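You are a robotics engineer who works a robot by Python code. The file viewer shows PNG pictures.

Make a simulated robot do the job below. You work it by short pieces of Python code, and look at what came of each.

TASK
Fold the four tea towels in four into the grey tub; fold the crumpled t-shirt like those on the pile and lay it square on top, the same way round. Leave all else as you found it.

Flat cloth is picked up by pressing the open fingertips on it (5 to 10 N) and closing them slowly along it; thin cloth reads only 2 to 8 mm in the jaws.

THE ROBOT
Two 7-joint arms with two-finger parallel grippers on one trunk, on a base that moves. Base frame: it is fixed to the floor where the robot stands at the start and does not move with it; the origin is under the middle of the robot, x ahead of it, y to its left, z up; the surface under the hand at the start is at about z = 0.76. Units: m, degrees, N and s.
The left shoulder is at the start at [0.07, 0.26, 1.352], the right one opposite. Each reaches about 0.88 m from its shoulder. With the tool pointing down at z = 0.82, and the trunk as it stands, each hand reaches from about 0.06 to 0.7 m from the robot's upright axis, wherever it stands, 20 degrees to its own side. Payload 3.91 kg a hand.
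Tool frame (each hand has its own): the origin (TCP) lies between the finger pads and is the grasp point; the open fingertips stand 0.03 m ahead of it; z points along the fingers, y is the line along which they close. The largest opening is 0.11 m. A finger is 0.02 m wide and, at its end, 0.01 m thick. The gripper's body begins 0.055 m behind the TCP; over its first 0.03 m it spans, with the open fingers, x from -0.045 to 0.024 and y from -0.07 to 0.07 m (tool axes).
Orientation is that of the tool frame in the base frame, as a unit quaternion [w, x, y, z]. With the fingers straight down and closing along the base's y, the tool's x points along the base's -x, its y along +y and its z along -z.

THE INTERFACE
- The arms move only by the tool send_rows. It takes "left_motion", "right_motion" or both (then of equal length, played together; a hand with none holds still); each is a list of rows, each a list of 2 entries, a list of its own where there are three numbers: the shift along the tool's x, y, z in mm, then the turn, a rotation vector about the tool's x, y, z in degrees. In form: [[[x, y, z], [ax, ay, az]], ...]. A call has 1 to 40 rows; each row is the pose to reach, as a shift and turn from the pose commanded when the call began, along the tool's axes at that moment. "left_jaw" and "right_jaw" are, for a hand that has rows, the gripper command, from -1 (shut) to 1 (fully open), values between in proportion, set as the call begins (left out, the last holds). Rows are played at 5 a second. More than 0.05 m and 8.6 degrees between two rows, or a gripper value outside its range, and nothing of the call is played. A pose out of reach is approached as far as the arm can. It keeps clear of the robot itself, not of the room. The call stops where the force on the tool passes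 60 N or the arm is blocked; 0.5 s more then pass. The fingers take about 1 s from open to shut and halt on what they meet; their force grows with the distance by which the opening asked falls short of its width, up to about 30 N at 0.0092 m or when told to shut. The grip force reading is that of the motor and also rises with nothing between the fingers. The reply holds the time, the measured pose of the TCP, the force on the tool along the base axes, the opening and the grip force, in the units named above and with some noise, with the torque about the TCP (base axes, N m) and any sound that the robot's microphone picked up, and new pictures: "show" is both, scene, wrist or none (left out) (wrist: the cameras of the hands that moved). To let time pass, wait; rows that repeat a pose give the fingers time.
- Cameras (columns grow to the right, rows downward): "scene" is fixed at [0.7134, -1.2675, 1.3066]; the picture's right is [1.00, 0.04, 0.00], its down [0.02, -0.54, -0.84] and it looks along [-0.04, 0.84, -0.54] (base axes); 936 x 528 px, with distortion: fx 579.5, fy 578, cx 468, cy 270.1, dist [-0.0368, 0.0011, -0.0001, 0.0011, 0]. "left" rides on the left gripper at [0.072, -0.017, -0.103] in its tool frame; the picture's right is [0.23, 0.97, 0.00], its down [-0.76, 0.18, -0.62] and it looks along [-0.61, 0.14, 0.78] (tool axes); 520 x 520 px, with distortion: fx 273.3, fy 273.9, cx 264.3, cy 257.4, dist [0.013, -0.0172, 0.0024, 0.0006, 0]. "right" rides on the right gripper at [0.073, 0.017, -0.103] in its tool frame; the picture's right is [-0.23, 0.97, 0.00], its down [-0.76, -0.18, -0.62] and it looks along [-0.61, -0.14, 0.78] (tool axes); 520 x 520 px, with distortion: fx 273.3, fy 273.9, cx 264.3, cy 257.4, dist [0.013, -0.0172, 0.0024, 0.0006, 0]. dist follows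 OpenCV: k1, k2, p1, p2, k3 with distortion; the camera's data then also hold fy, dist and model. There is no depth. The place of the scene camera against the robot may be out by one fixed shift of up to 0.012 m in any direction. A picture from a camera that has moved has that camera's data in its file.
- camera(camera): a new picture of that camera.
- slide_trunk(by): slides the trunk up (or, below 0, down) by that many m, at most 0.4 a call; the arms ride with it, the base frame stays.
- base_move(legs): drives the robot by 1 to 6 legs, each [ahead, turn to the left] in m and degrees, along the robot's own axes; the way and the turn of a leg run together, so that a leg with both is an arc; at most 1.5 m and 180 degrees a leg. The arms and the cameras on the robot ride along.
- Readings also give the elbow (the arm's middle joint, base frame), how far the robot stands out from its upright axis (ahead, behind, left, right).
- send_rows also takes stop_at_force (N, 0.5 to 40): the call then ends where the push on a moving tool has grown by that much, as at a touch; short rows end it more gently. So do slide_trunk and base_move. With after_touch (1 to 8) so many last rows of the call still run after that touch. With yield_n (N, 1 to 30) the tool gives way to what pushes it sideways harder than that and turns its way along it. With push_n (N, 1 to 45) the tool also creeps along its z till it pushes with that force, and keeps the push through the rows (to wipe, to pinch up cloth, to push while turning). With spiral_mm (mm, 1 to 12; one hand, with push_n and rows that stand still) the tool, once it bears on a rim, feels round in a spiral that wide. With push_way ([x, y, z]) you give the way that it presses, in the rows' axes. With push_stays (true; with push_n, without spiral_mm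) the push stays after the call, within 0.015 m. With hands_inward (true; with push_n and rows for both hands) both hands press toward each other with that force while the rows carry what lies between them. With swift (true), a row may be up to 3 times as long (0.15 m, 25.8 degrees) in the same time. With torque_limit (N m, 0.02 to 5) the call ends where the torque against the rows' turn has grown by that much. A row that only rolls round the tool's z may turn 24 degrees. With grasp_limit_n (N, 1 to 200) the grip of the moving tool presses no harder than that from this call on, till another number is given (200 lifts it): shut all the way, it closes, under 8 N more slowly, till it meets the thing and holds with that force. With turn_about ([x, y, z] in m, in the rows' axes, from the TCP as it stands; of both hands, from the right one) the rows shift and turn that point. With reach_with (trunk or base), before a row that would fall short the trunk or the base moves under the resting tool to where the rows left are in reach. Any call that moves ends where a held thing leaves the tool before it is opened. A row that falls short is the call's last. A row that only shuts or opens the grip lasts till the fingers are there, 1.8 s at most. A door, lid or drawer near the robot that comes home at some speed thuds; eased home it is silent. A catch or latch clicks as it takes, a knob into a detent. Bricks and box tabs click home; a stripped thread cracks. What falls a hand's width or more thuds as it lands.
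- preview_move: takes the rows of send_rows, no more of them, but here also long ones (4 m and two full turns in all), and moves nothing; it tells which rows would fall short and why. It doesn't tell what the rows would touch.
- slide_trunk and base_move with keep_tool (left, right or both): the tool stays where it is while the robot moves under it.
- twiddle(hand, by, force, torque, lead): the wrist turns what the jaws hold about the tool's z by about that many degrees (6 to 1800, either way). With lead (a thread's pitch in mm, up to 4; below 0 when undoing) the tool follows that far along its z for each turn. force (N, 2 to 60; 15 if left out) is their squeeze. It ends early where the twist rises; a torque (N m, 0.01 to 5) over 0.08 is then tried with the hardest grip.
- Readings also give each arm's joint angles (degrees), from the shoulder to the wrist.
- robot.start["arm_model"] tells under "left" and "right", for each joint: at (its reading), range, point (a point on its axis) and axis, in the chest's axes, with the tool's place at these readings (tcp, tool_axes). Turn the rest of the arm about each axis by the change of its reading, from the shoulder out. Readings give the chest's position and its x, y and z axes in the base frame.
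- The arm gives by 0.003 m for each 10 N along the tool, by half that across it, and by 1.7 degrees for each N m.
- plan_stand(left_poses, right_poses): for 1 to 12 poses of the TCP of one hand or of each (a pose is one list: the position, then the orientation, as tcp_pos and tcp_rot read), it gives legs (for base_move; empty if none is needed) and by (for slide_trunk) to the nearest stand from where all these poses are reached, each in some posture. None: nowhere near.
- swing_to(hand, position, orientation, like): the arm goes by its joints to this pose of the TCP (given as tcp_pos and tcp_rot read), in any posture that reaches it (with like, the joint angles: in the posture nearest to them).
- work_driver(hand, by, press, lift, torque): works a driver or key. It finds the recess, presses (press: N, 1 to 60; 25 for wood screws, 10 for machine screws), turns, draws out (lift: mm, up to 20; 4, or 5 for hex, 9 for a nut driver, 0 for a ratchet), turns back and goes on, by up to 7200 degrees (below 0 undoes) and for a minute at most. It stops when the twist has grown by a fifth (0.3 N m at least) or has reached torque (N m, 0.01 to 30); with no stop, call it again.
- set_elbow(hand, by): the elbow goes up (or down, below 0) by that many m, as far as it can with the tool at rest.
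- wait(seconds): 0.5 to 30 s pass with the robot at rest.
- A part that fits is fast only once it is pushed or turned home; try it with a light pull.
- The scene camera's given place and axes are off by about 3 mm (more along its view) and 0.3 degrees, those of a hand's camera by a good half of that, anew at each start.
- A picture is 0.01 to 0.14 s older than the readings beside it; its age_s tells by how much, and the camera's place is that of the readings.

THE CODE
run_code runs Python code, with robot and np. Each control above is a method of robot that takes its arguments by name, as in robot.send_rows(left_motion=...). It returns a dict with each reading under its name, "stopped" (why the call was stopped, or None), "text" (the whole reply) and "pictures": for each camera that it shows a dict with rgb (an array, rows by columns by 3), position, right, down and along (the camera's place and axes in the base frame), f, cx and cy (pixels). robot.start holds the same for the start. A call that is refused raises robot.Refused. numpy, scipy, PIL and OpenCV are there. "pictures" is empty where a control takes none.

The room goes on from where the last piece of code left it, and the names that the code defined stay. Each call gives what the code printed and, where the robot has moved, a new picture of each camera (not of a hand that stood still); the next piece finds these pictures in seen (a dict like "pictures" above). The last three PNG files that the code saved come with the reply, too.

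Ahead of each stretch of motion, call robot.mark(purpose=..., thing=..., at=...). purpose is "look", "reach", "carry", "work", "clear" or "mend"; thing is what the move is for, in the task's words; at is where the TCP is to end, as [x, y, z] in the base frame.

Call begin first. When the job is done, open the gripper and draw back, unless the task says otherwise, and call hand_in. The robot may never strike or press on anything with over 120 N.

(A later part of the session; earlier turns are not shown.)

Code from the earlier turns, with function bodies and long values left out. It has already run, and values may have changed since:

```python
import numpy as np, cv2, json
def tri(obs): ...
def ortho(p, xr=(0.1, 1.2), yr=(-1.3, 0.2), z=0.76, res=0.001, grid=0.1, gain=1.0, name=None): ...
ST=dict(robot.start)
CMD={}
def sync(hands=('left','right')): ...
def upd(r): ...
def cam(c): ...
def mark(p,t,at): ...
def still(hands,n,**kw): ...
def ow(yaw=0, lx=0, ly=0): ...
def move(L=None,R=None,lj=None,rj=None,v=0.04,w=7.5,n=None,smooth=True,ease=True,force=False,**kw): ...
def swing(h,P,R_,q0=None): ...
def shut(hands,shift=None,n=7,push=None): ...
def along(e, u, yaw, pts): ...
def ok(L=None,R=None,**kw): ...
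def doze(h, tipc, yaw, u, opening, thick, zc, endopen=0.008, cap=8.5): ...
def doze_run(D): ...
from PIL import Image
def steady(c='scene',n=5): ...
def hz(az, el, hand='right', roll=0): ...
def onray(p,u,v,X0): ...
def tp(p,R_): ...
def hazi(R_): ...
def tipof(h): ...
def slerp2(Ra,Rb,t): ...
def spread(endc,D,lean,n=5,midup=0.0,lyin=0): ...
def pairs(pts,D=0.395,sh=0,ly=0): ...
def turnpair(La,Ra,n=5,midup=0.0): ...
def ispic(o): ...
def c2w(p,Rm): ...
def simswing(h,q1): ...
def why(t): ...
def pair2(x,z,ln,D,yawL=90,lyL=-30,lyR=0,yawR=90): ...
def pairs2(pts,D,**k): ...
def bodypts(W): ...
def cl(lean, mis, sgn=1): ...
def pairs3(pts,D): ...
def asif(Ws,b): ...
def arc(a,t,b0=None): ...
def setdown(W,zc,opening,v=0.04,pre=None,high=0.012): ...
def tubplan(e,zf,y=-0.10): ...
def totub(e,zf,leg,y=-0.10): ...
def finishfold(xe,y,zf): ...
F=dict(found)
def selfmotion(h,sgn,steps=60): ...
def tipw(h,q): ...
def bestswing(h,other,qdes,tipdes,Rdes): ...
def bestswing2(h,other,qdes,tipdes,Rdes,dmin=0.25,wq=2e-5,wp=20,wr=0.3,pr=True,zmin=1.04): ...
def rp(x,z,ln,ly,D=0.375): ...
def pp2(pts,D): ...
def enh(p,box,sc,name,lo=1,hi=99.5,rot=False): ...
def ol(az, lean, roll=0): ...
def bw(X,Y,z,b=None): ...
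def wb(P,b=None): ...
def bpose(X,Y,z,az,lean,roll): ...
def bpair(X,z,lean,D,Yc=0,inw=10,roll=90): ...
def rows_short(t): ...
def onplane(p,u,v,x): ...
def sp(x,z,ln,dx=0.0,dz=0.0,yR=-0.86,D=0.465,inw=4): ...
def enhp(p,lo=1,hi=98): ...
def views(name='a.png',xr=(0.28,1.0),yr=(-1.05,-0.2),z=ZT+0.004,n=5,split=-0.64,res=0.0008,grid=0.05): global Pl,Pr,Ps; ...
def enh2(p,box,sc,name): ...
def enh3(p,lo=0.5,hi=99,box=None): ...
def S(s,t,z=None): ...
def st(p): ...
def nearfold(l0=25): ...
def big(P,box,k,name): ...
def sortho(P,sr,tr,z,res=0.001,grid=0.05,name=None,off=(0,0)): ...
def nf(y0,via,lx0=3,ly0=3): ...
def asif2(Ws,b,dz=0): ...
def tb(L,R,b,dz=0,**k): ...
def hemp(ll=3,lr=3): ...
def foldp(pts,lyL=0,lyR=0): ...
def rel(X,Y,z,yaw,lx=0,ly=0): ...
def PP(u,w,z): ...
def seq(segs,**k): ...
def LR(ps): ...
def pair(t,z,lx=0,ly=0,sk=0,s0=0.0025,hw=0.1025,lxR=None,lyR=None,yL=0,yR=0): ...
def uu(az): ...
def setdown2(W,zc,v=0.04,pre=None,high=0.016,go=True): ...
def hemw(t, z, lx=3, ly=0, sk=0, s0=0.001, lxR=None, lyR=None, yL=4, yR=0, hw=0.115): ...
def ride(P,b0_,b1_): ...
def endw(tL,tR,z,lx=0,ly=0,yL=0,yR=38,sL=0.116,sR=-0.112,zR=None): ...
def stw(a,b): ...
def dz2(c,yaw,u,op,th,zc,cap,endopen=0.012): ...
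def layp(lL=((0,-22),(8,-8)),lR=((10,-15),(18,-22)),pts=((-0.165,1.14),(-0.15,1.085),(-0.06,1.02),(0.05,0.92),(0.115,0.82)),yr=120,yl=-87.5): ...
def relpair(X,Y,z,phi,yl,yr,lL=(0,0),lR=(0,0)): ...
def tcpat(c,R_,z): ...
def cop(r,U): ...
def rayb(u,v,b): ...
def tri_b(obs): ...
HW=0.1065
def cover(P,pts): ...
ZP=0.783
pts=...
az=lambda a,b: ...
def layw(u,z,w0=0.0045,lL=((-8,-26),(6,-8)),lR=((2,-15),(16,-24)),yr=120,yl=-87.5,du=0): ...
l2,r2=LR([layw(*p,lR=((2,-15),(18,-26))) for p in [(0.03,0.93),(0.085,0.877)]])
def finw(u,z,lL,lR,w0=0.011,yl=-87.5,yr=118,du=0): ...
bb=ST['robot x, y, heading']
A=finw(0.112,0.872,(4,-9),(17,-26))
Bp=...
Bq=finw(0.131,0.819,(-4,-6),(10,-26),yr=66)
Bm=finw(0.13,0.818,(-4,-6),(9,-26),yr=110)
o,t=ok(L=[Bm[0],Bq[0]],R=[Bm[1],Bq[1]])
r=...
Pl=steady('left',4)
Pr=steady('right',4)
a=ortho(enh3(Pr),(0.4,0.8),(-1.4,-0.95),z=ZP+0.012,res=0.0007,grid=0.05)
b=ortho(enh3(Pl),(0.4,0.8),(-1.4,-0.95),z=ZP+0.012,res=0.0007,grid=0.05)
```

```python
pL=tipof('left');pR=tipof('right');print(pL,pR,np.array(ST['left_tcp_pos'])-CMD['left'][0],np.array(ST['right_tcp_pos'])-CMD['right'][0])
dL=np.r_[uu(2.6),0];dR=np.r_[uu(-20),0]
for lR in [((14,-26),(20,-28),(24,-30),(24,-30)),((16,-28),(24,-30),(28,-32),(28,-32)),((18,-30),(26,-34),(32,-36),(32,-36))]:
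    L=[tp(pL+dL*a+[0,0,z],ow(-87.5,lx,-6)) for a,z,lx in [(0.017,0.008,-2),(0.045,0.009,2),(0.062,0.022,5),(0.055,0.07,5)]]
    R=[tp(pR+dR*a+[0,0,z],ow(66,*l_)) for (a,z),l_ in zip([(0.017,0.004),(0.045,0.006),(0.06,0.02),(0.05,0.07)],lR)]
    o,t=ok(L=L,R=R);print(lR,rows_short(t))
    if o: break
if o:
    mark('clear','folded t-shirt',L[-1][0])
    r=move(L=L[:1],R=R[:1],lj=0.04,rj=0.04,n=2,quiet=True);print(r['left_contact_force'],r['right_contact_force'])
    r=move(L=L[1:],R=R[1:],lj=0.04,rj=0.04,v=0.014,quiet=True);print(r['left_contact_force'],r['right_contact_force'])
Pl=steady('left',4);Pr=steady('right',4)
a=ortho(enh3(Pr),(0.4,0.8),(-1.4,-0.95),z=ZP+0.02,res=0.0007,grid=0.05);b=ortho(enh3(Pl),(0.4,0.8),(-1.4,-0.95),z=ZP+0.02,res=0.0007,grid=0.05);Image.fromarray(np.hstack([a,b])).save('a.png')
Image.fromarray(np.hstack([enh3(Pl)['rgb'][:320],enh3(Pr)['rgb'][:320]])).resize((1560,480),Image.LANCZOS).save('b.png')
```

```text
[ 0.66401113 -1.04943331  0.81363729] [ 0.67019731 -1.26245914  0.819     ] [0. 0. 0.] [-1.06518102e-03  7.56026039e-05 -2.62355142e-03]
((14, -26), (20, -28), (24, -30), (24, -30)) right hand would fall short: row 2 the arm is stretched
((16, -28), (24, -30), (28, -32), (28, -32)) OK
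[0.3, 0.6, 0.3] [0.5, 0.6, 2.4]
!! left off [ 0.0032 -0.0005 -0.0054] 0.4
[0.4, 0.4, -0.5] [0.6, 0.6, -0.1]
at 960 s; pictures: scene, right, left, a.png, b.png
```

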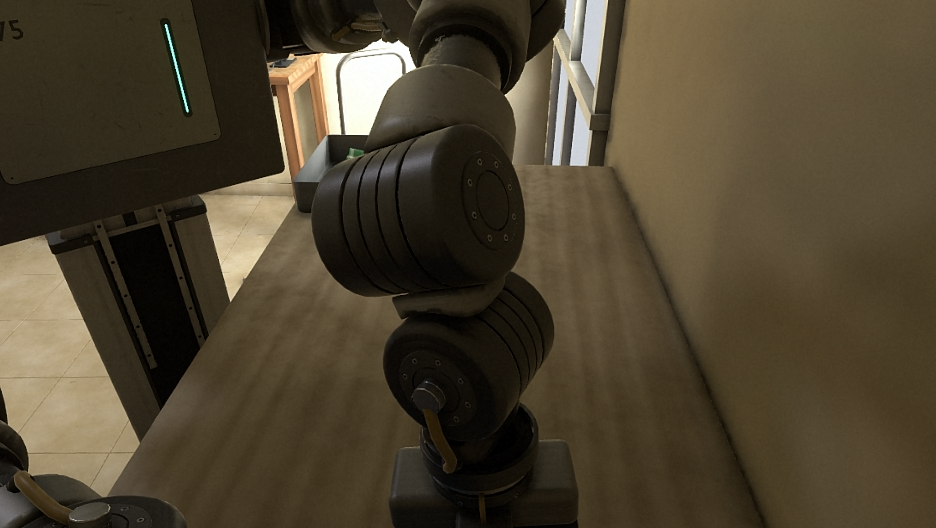

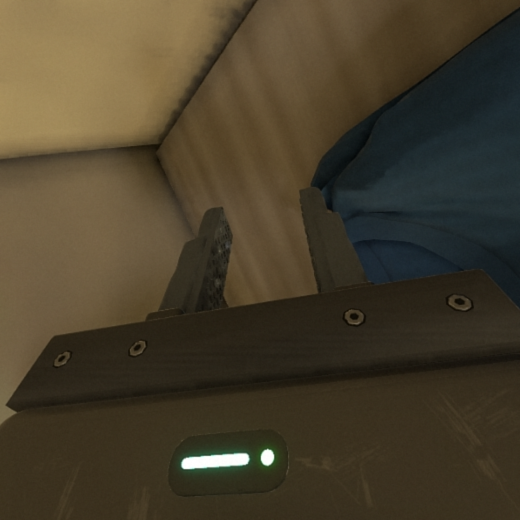

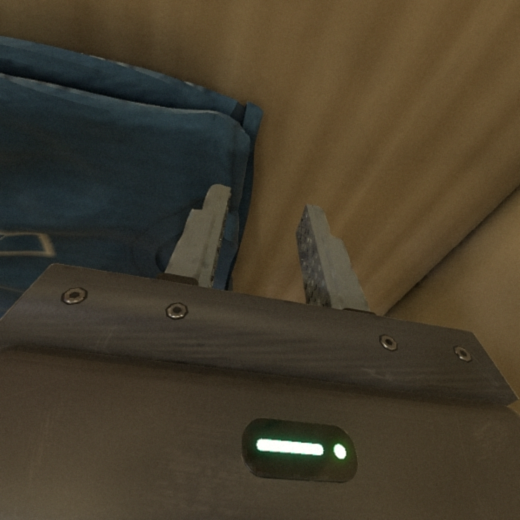

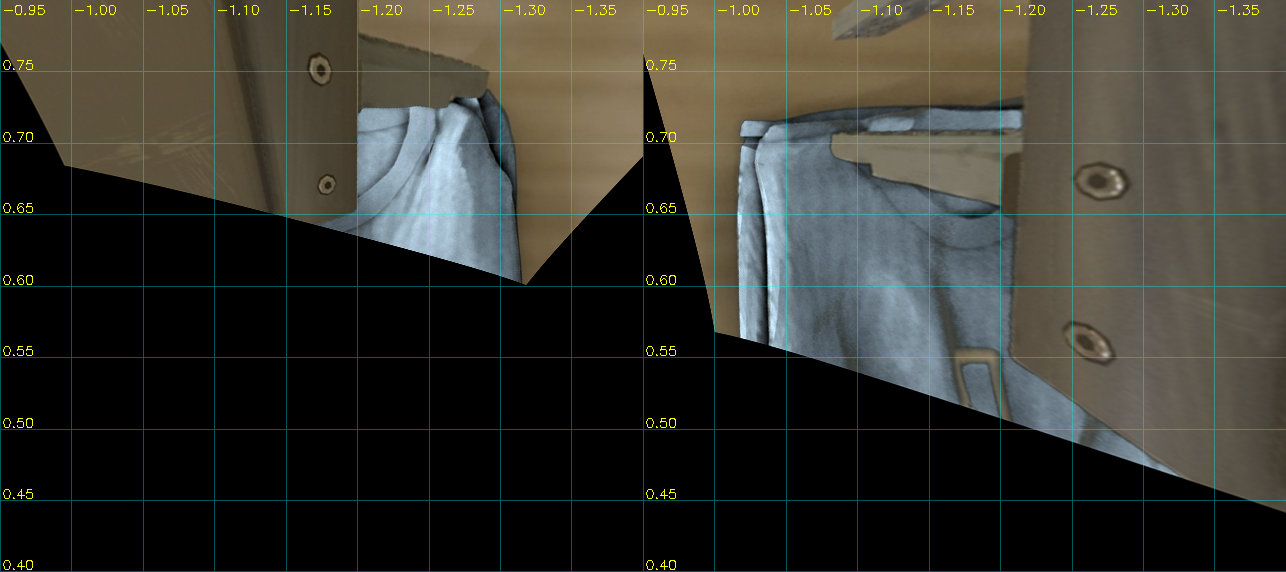

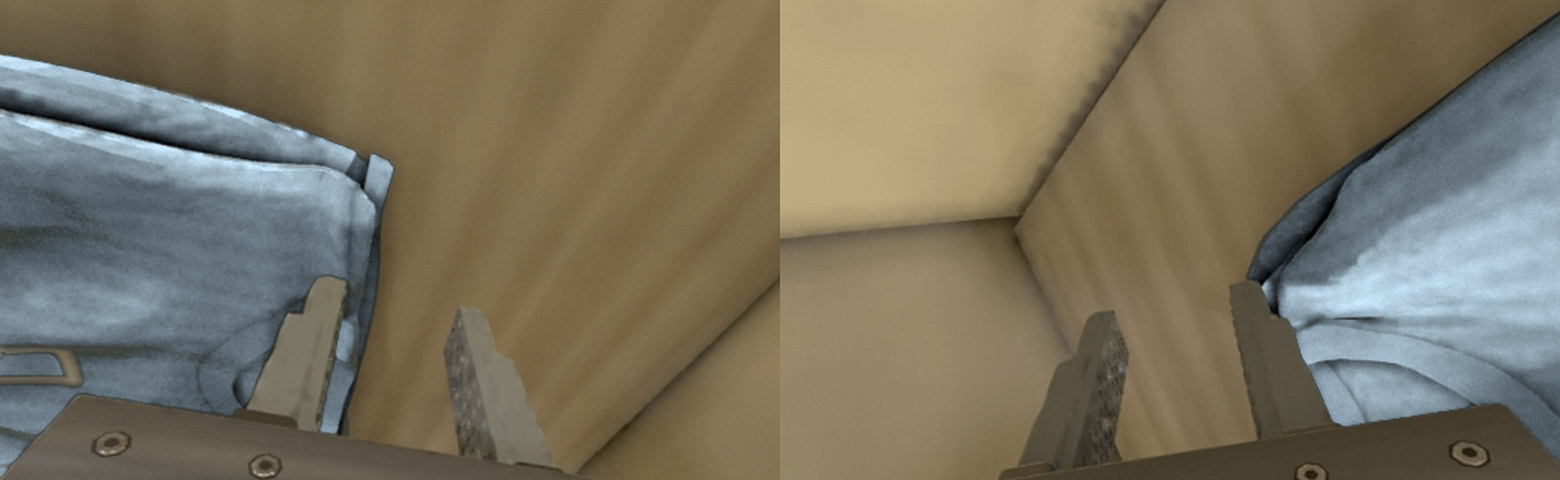

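```python
L=[tp([0.64,-1.01,0.99],ow(-87.5,3,-8)),tp([0.52,-0.96,1.06],ow(-87.5,0,-10))]
R=[tp([0.63,-1.26,0.99],ow(80,18,-24)),tp([0.50,-1.25,1.07],ow(92,6,-14))]
o,t=ok(L=L,R=R);print(rows_short(t))
mark('clear','folded t-shirt',L[-1][0])
if o: r=move(L=L,R=R,lj=0.11,rj=0.11,quiet=True)
Pl=steady('left',8);Pr=steady('right',8);F['fin.left']=Pl;F['fin.right']=Pr
def draw_pile(o,xr,yr,res):
    poly=[pts[k] for k in('nearL','shL','neckL','neckR2','shR','nearR')]
    P_=np.array([[(yr[1]-p[1])/res,(xr[1]-p[0])/res] for p in poly]).round().astype(np.int32);cv2.polylines(o,[P_],True,(255,60,60),1);return o
xr,yr=(0.3,0.8),(-1.4,-0.95)
a=draw_pile(ortho(enh3(Pr),xr,yr,z=0.808,res=0.0007,grid=0.05),xr,yr,0.0007);b=draw_pile(ortho(enh3(Pl),xr,yr,z=0.808,res=0.0007,grid=0.05),xr,yr,0.0007);Image.fromarray(np.hstack([a,b])).save('a.png')
Image.fromarray(np.hstack([enh3(Pl)['rgb'][:320],enh3(Pr)['rgb'][:320]])).resize((1872,576),Image.LANCZOS).save('b.png')
```

```text
OK
at 964 s; pictures: scene, right, left, a.png, b.png
```

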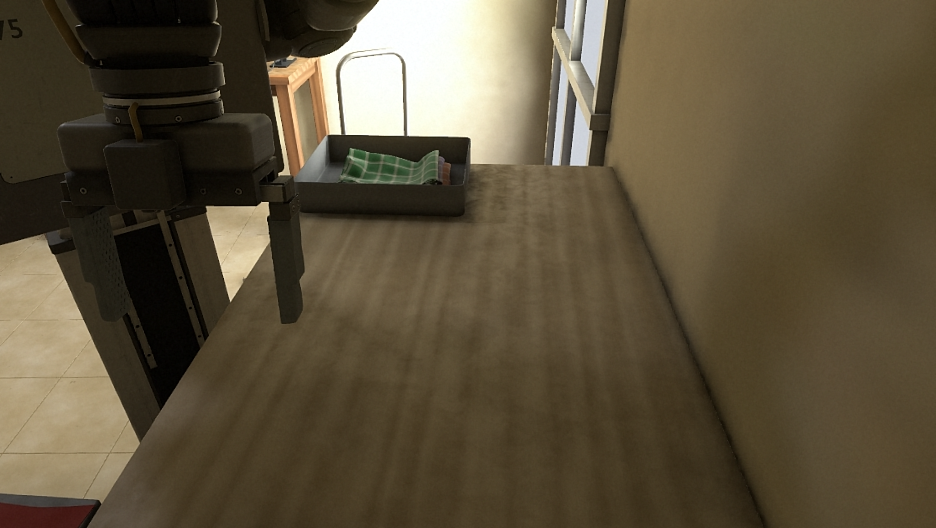

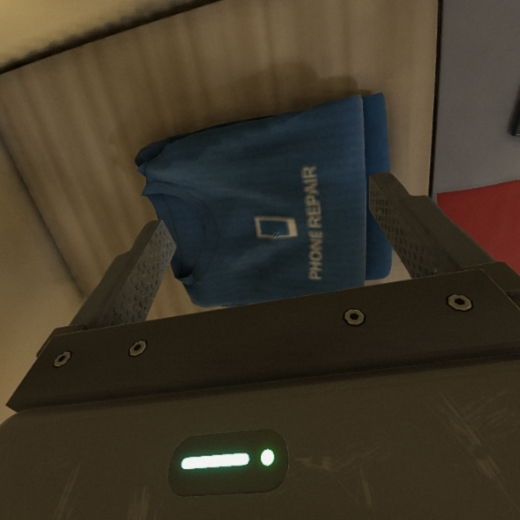

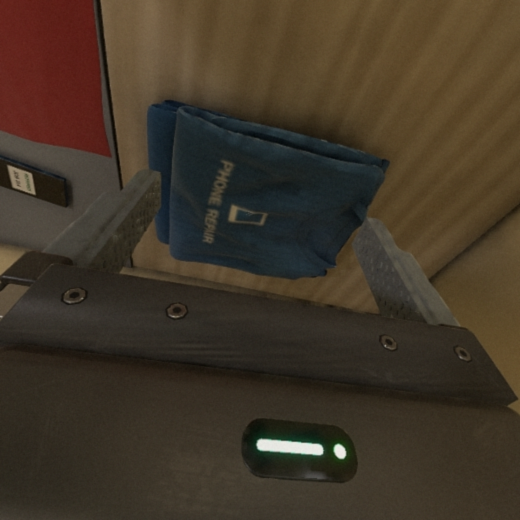

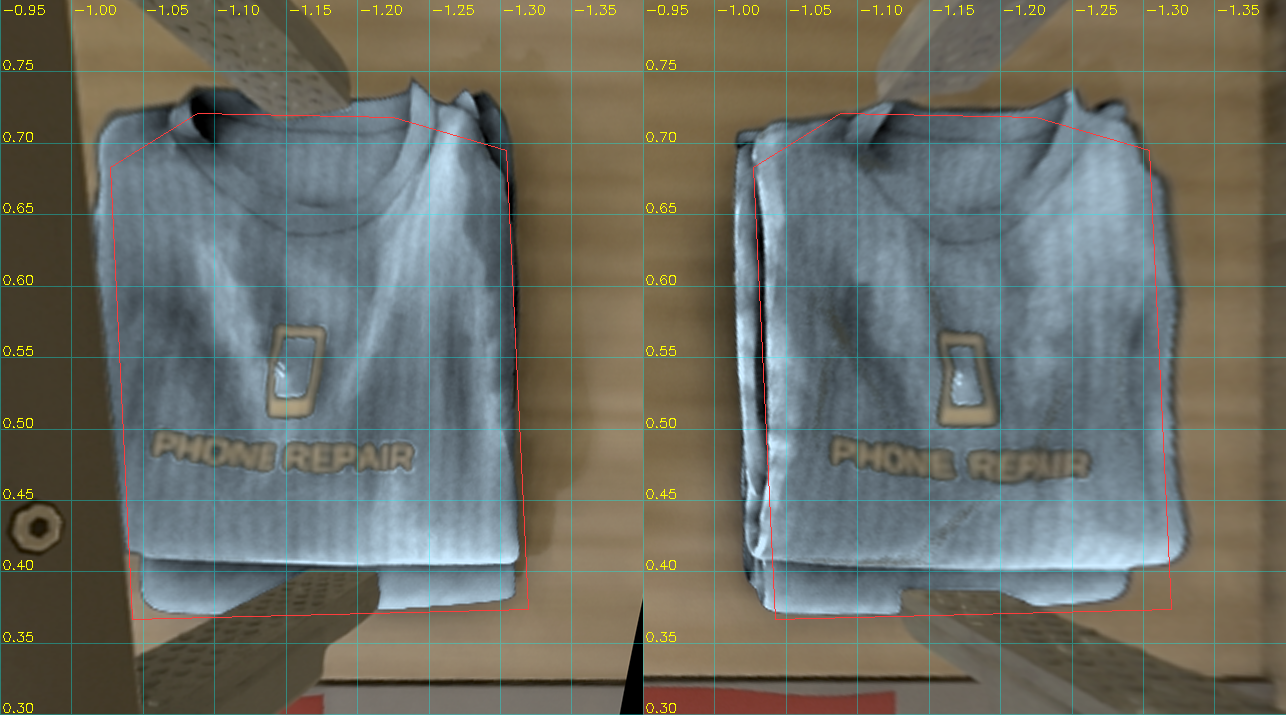

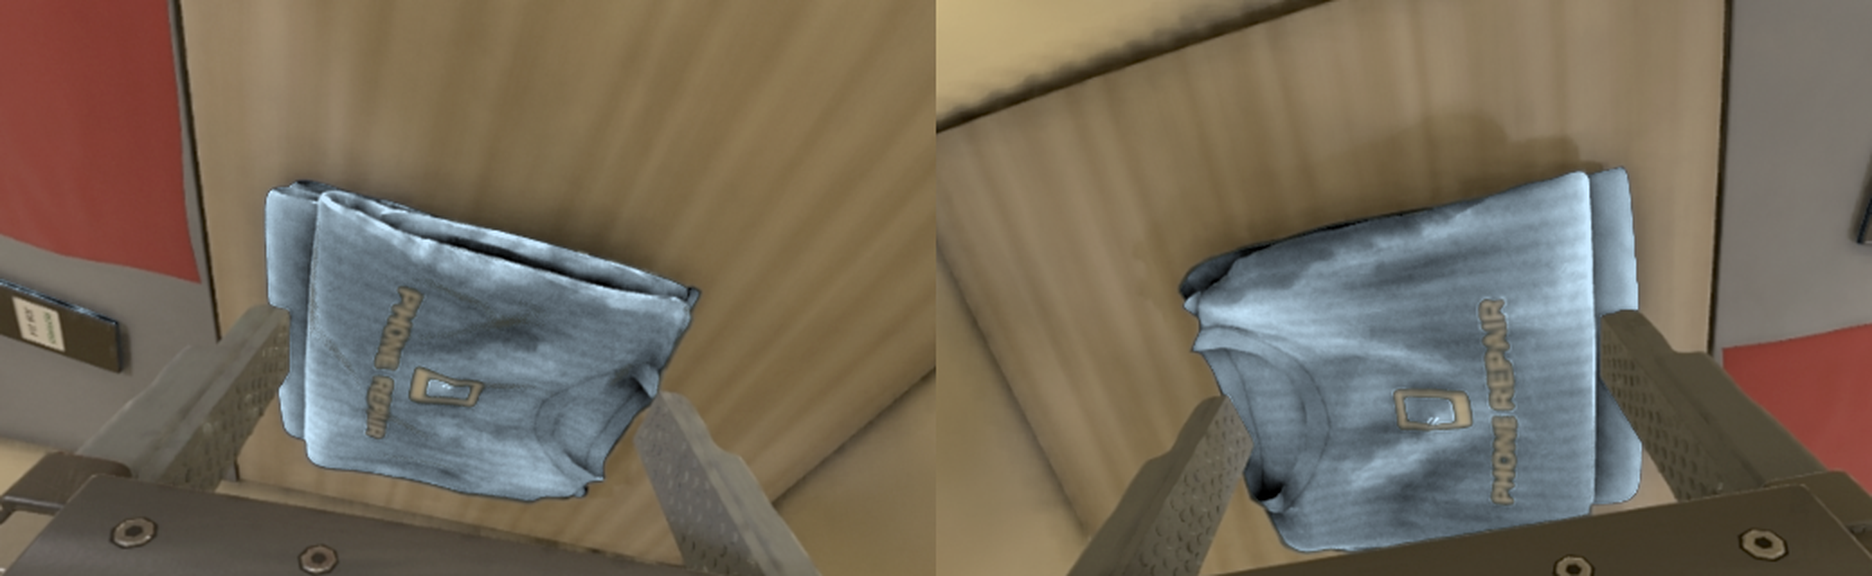

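```python
big(Pl,(135,85,405,295),5,'a.png');big(Pr,(125,80,405,320),5,'b.png')
for n_,a,b in [('icon',(247,216),(276,228)),('P',(227,163),(315,278)),('R',(208,242),(308,167)),('foldL',(180,108),(362,285)),('foldR',(172,257),(361,96)),('pileNL',(149,106),(388,277)),('pileNR',(158,240),(383,94)),('neckR',(335,266),(143,194)),('shL',(383,168),(194,303))]:
    X,e=tri([(Pl,*a),(Pr,*b)]);print(n_,X.round(3),e)
```

```text
icon [ 0.535 -1.161  0.826] [0.0018, 0.0018]
P [ 0.487 -1.072  0.831] [0.0015, 0.0015]
R [ 0.479 -1.24   0.827] [0.0012, 0.0012]
foldL [ 0.412 -1.032  0.797] [0.0014, 0.0014]
foldR [ 0.411 -1.31   0.823] [0.0016, 0.0016]
pileNL [ 0.371 -1.042  0.795] [0.0011, 0.0011]
pileNR [ 0.376 -1.309  0.787] [0.001, 0.001]
neckR [ 0.734 -1.24   0.817] [0.0016, 0.0016]
shL [ 0.712 -1.029  0.808] [0.0059, 0.0059]
at 964 s; pictures: a.png, b.png
```

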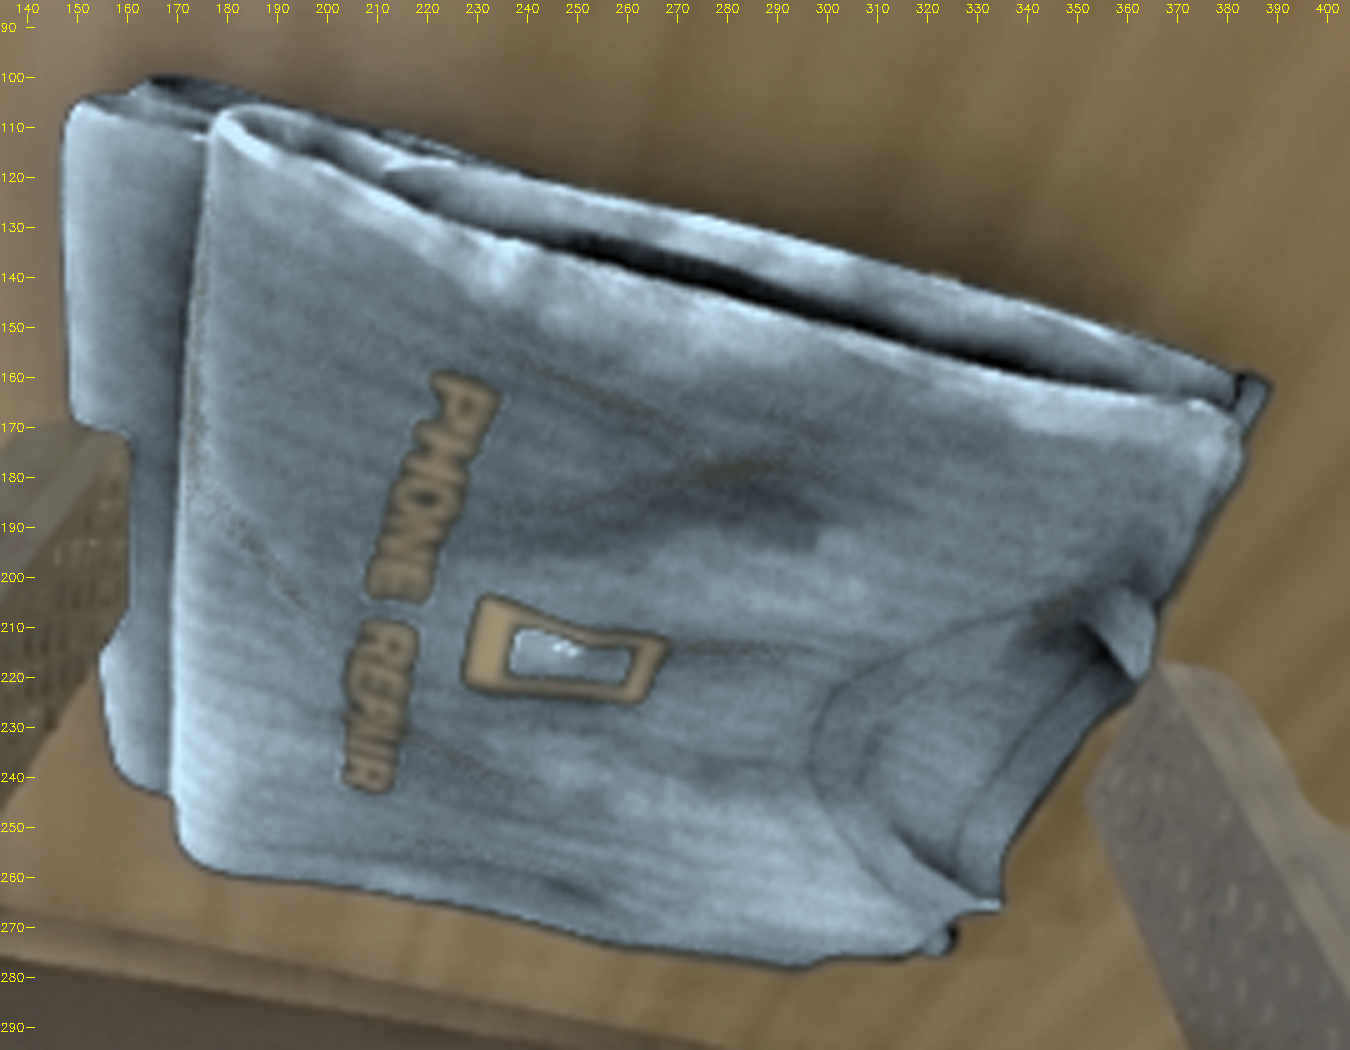

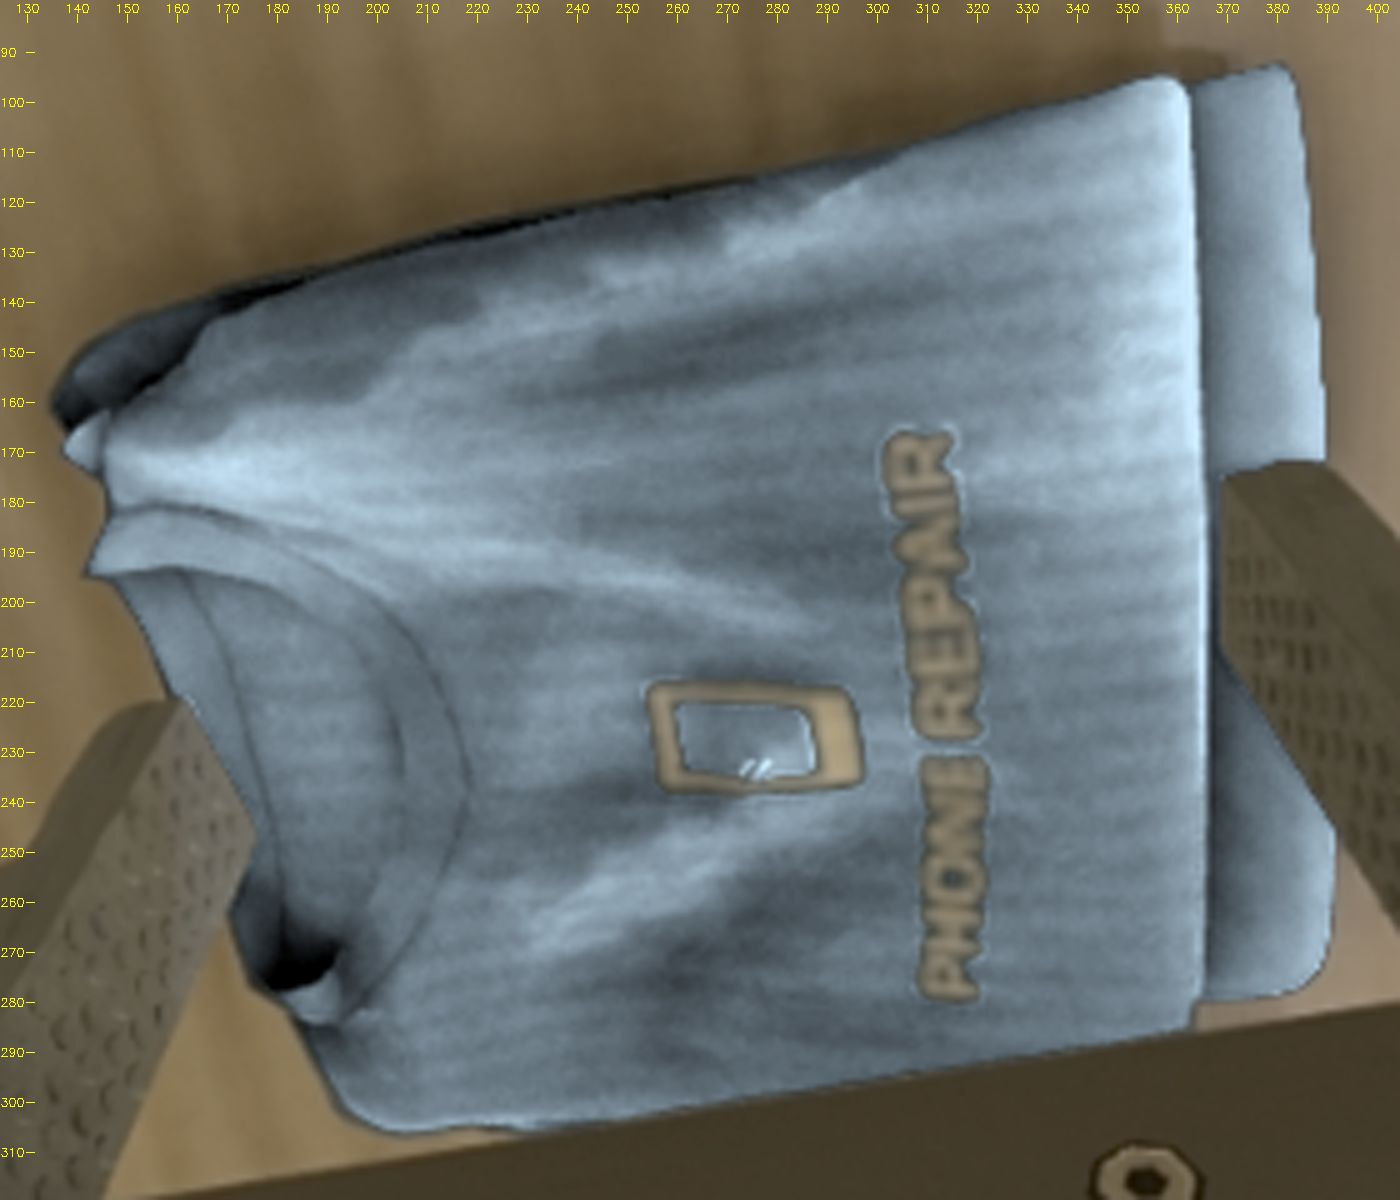

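```python
sync()
def foldw(x,z,lyL,lyR,lxL=8,lxR=8,yl=-1.075,yr=-1.265,dx=0): return tp([x-dx,yl,z],ow(-90,lxL,lyL)),tp([x+dx,yr,z],ow(90,lxR,lyR))
for lyL in (-8,-12,-16,-20,-25):
  for lxL in (8,0):
    L,R=LR([foldw(0.43,0.92,lyL,-8,lxL),foldw(0.415,0.85,lyL,-6,lxL),foldw(0.415,0.802,lyL,-6,lxL),foldw(0.39,0.812,lyL,-6,0,0),foldw(0.385,0.9,lyL,-6,0,0)])
    print(lyL,lxL,rows_short(ok(L=L,R=R)[1]))
```

```text
-8 8 left hand would fall short: row 6 joint 2, 5 at its end (1 is at the shoulder)
-8 0 left hand would fall short: row 10 joint 2, 5 at its end (1 is at the shoulder)
-12 8 left hand would fall short: row 9 joint 2, 5 at its end (1 is at the shoulder)
-12 0 OK
-16 8 OK
-16 0 OK
-20 8 OK
-20 0 OK
-25 8 OK
-25 0 OK
at 964 s; pictures: scene
```

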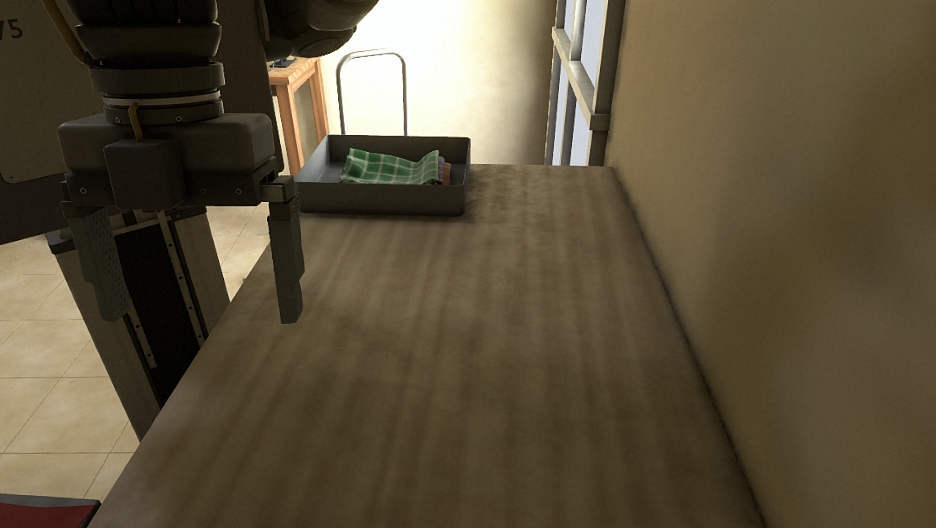

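```python
L,R=LR([foldw(0.44,0.93,-17,-8),foldw(0.416,0.855,-17,-5),foldw(0.416,0.812,-17,-5)])
mark('mend','folded t-shirt',L[-1][0])
r=move(L=L[:2],R=R[:2],lj=0.034,rj=0.034,v=0.035,quiet=True)
f0={h:(np.array(ST[h+'_contact_force']),np.array(ST[h+'_wrist_torque'])) for h in('left','right')};p1=cam('left');q1=cam('right')
r=move(L=L[2:],R=R[2:],v=0.012,hold=1,quiet=True);cop(r,{'left':uu(0),'right':uu(0)})
Pl=steady('left',4);Pr=steady('right',4)
Image.fromarray(np.hstack([enh3(Pl)['rgb'][80:320,130:400],enh3(Pr)['rgb'][80:320,130:400]])).resize((1620,720),Image.LANCZOS).save('a.png')
a=ortho(enh3(q1),(0.33,0.5),(-1.35,-1.15),z=0.80,res=0.0003,grid=0.02);b=ortho(enh3(p1),(0.33,0.5),(-1.18,-0.98),z=0.80,res=0.0003,grid=0.02);Image.fromarray(np.hstack([b[:566,:666],a[:566,:666]])).save('b.png')
```

```text
left z 0.8413 Fz 1.0 cop -0.033 0.0342
right z 0.8415 Fz 0.7 cop -0.003 0.0338
at 969 s; pictures: scene, right, left, a.png, b.png
```

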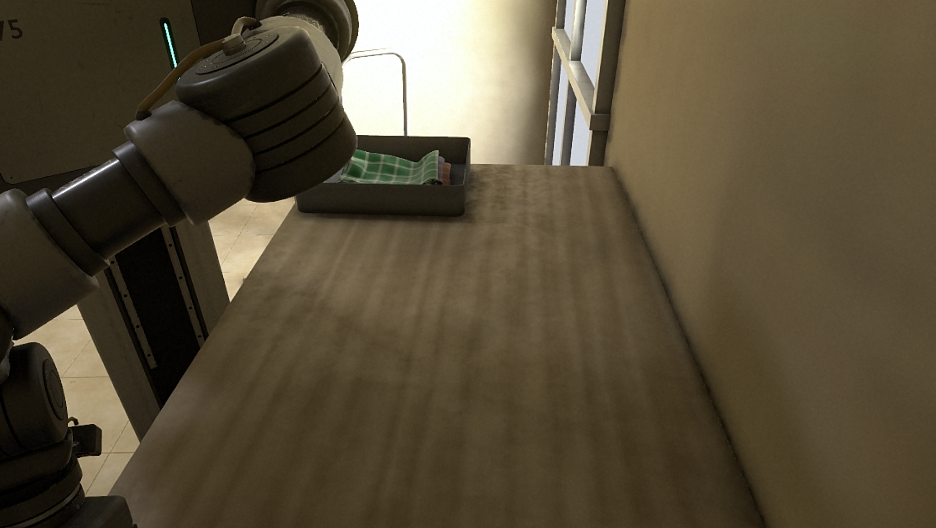

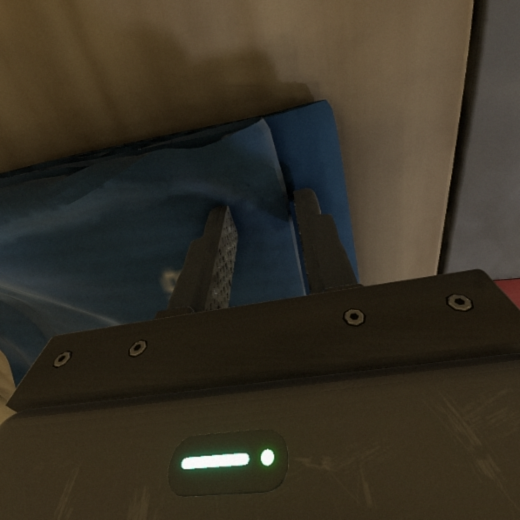

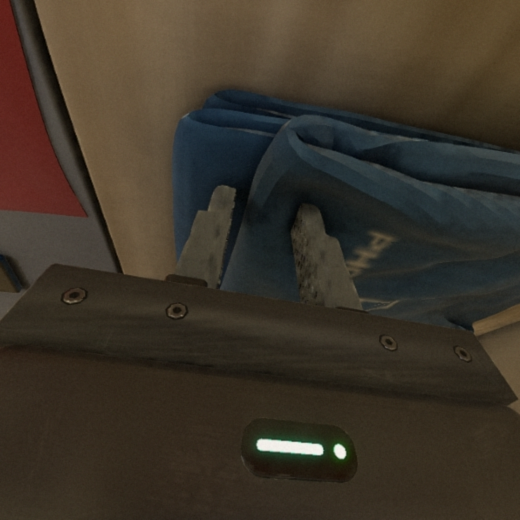

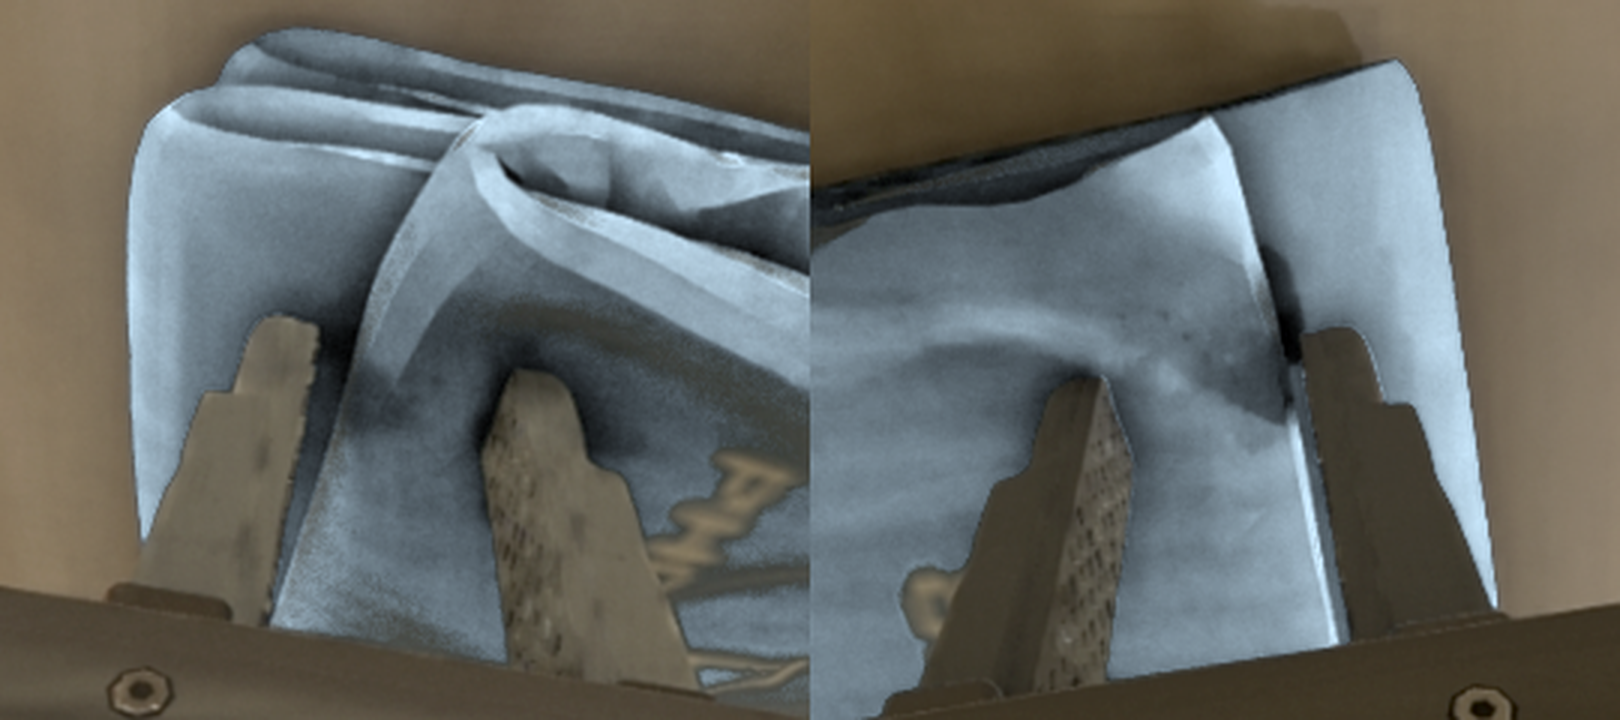

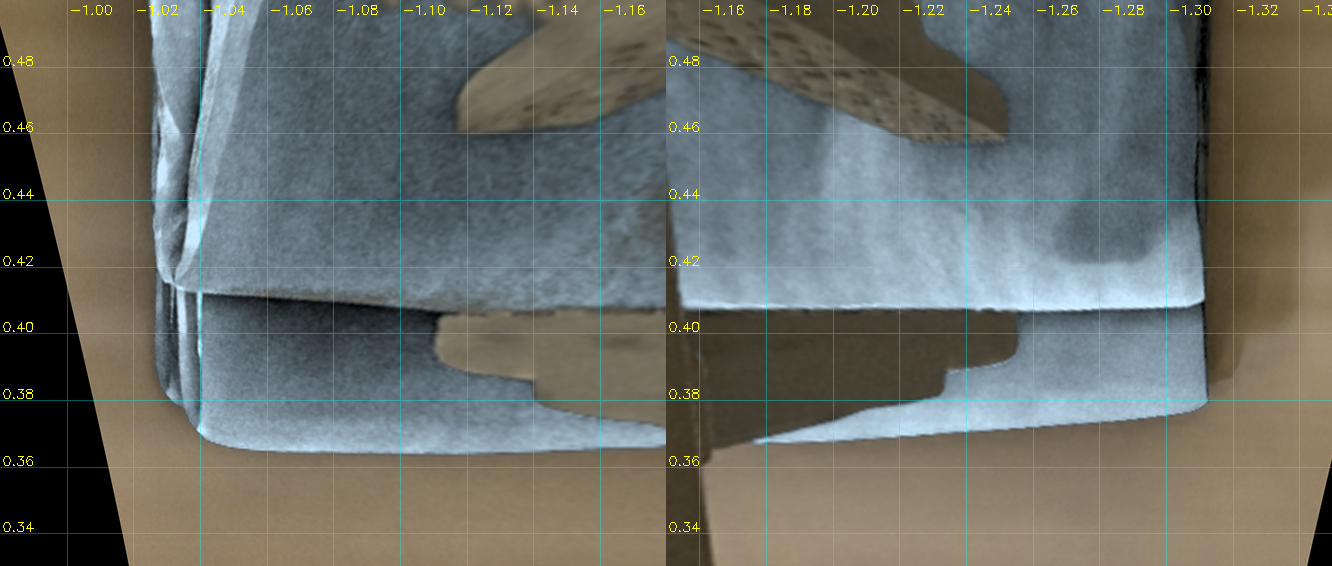

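```python
L,R=LR([foldw(0.416,0.8115,-17,-5)]);R=[foldw(0.416,0.809,-17,-5)[1]]
r=move(L=L,R=R,n=1,hold=1,quiet=True);cop(r,{'left':uu(0),'right':uu(0)})
mark('mend','folded t-shirt',CMD['left'][0]+[-0.022,0,0])
r=shut(['left','right'],[[0.011,0,0.0],[0.011,0,0.0]],n=7)
r=still(('left','right'),2,grasp_limit_n=200,left_jaw=-1,right_jaw=-1);print(r['left_opening'],r['right_opening'],r['left_contact_force'],r['right_contact_force'])
pL,pR=tipof('left'),tipof('right');print(pL,pR)
ok_=min(r['left_opening'],r['right_opening'])>0.002
if ok_:
    L=[tp(pL+[-0.002,0,0.012],ow(-90,8,-17)),tp(pL+[-0.035,-0.005,0.014],ow(-89,8,-17))]
    R=[tp(pR+[-0.002,0,0.014],ow(90,8,-5)),tp(pR+[-0.026,-0.005,0.016],ow(91,8,-5))]
    r=move(L=L,R=R,lj=0,rj=0,v=0.007,quiet=True);print(r['left_opening'],r['right_opening'],r['left_contact_force'],r['right_contact_force'])
Pl=steady('left',4);Pr=steady('right',4)
Image.fromarray(np.hstack([enh3(Pl)['rgb'][:320],enh3(Pr)['rgb'][:320]])).resize((1560,480),Image.LANCZOS).save('a.png')
a=ortho(enh3(Pr),(0.33,0.63),(-1.35,-1.15),z=0.808,res=0.0004,grid=0.02);b=ortho(enh3(Pl),(0.33,0.63),(-1.18,-0.98),z=0.808,res=0.0004,grid=0.02);Image.fromarray(np.hstack([b[:749,:499],a[:749,:499]])).save('b.png')
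```

```text
left z 0.8406 Fz 1.1 cop 0.015 0.0342
right z 0.8387 Fz 1.8 cop 0.019 0.0338
  shut {'left': (0.0067, 14.8, 3.3), 'right': (0.0044, 8.1, 3.2)}
0.0067 0.0044 [0.6, -0.7, 3.4] [-1.5, 0.9, 3.2]
[ 0.427  -1.075   0.8115] [ 0.427 -1.265  0.809]
Traceback (most recent call last):
  File "code352", line 11, in <module>
    r=move(L=L,R=R,lj=0,rj=0,v=0.007,quiet=True);print(r['left_opening'],r['right_opening'],r['left_contact_force'],r['right_contact_force'])
  File "code49", line 13, in move
    if 'every row is in reach' not in t: raise Short(t)
                                         ^^^^^^^^^^^^^^
Short: left hand would fall short: row 8, 9 (row 8: joint 2, 5 at its end (1 is at the shoulder); short by 0.005 m and 0.0 degrees; no clear posture reaches the last pose from here; it does with the tool turned by [0.0, 14.0, -4.0] degrees about the base axes; with reach_with the robot looks for a place from which the rows are in reach)
at 973 s; pictures: scene, right, left
```

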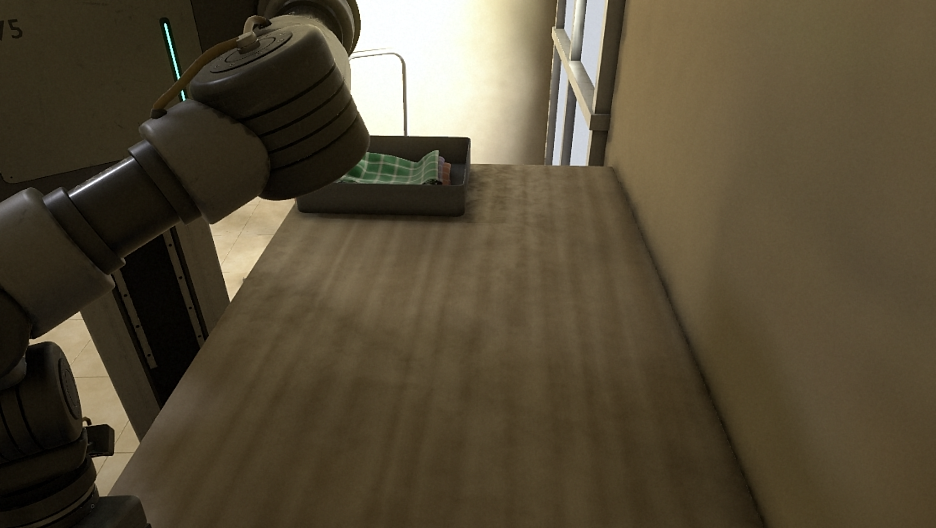

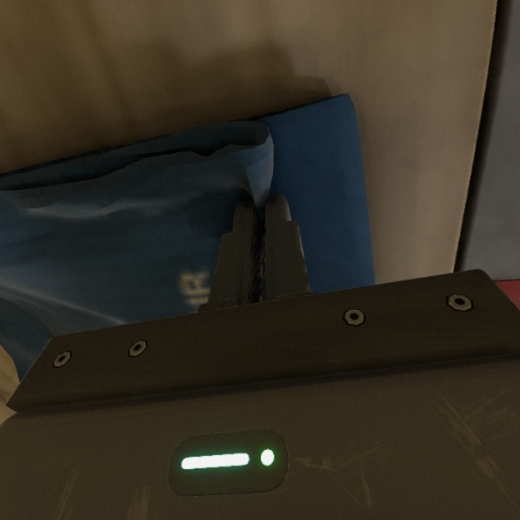

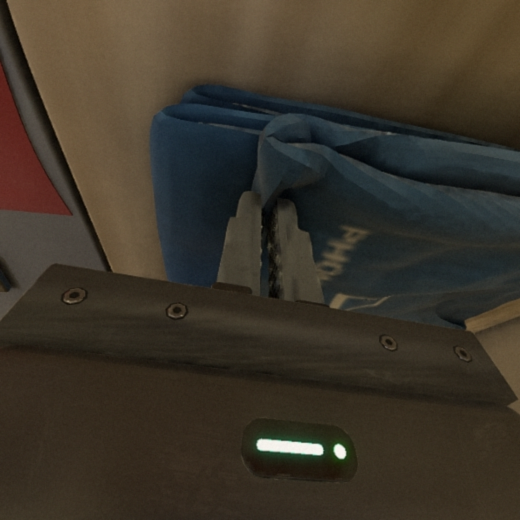

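```python
for lx,ly in ((5,-20),(3,-22),(0,-24)):
    L=[tp(pL+[-0.003,0,0.010],ow(-90,7,-18)),tp(pL+[-0.039,-0.005,0.011],ow(-89,lx,ly))]
    R=[tp(pR+[-0.003,0,0.012],ow(90,8,-5)),tp(pR+[-0.031,-0.005,0.013],ow(91,8,-5))]
    o,t=ok(L=L+[tp(pL+[-0.06,-0.005,0.02],ow(-89,lx-3,ly)),tp(pL+[-0.05,0.01,0.1],ow(-89,lx-5,ly))],R=R+[R[-1],R[-1]]);print(lx,ly,rows_short(t))
    if o: break
mark('mend','folded t-shirt',L[-1][0])
if o: r=move(L=L,R=R,lj=0,rj=0,v=0.007,quiet=True);print(r['left_opening'],r['right_opening'],r['left_contact_force'],r['right_contact_force'])
Pl2=steady('left',4);Pr2=steady('right',4)
Image.fromarray(np.hstack([enh3(Pl2)['rgb'][:320],enh3(Pr2)['rgb'][:320]])).resize((1560,480),Image.LANCZOS).save('a.png')
a=ortho(enh3(Pr2),(0.33,0.78),(-1.35,-1.13),z=0.822,res=0.0006,grid=0.05);b=ortho(enh3(Pl2),(0.33,0.78),(-1.2,-0.98),z=0.822,res=0.0006,grid=0.05);Image.fromarray(np.hstack([b[:749,:365],a[:749,:365]])).save('b.png')
```

```text
5 -20 OK
0.0051 0.0042 [1.7, -0.3, 0.0] [0.8, 1.0, 0.3]
at 976 s; pictures: scene, right, left, a.png, b.png
```

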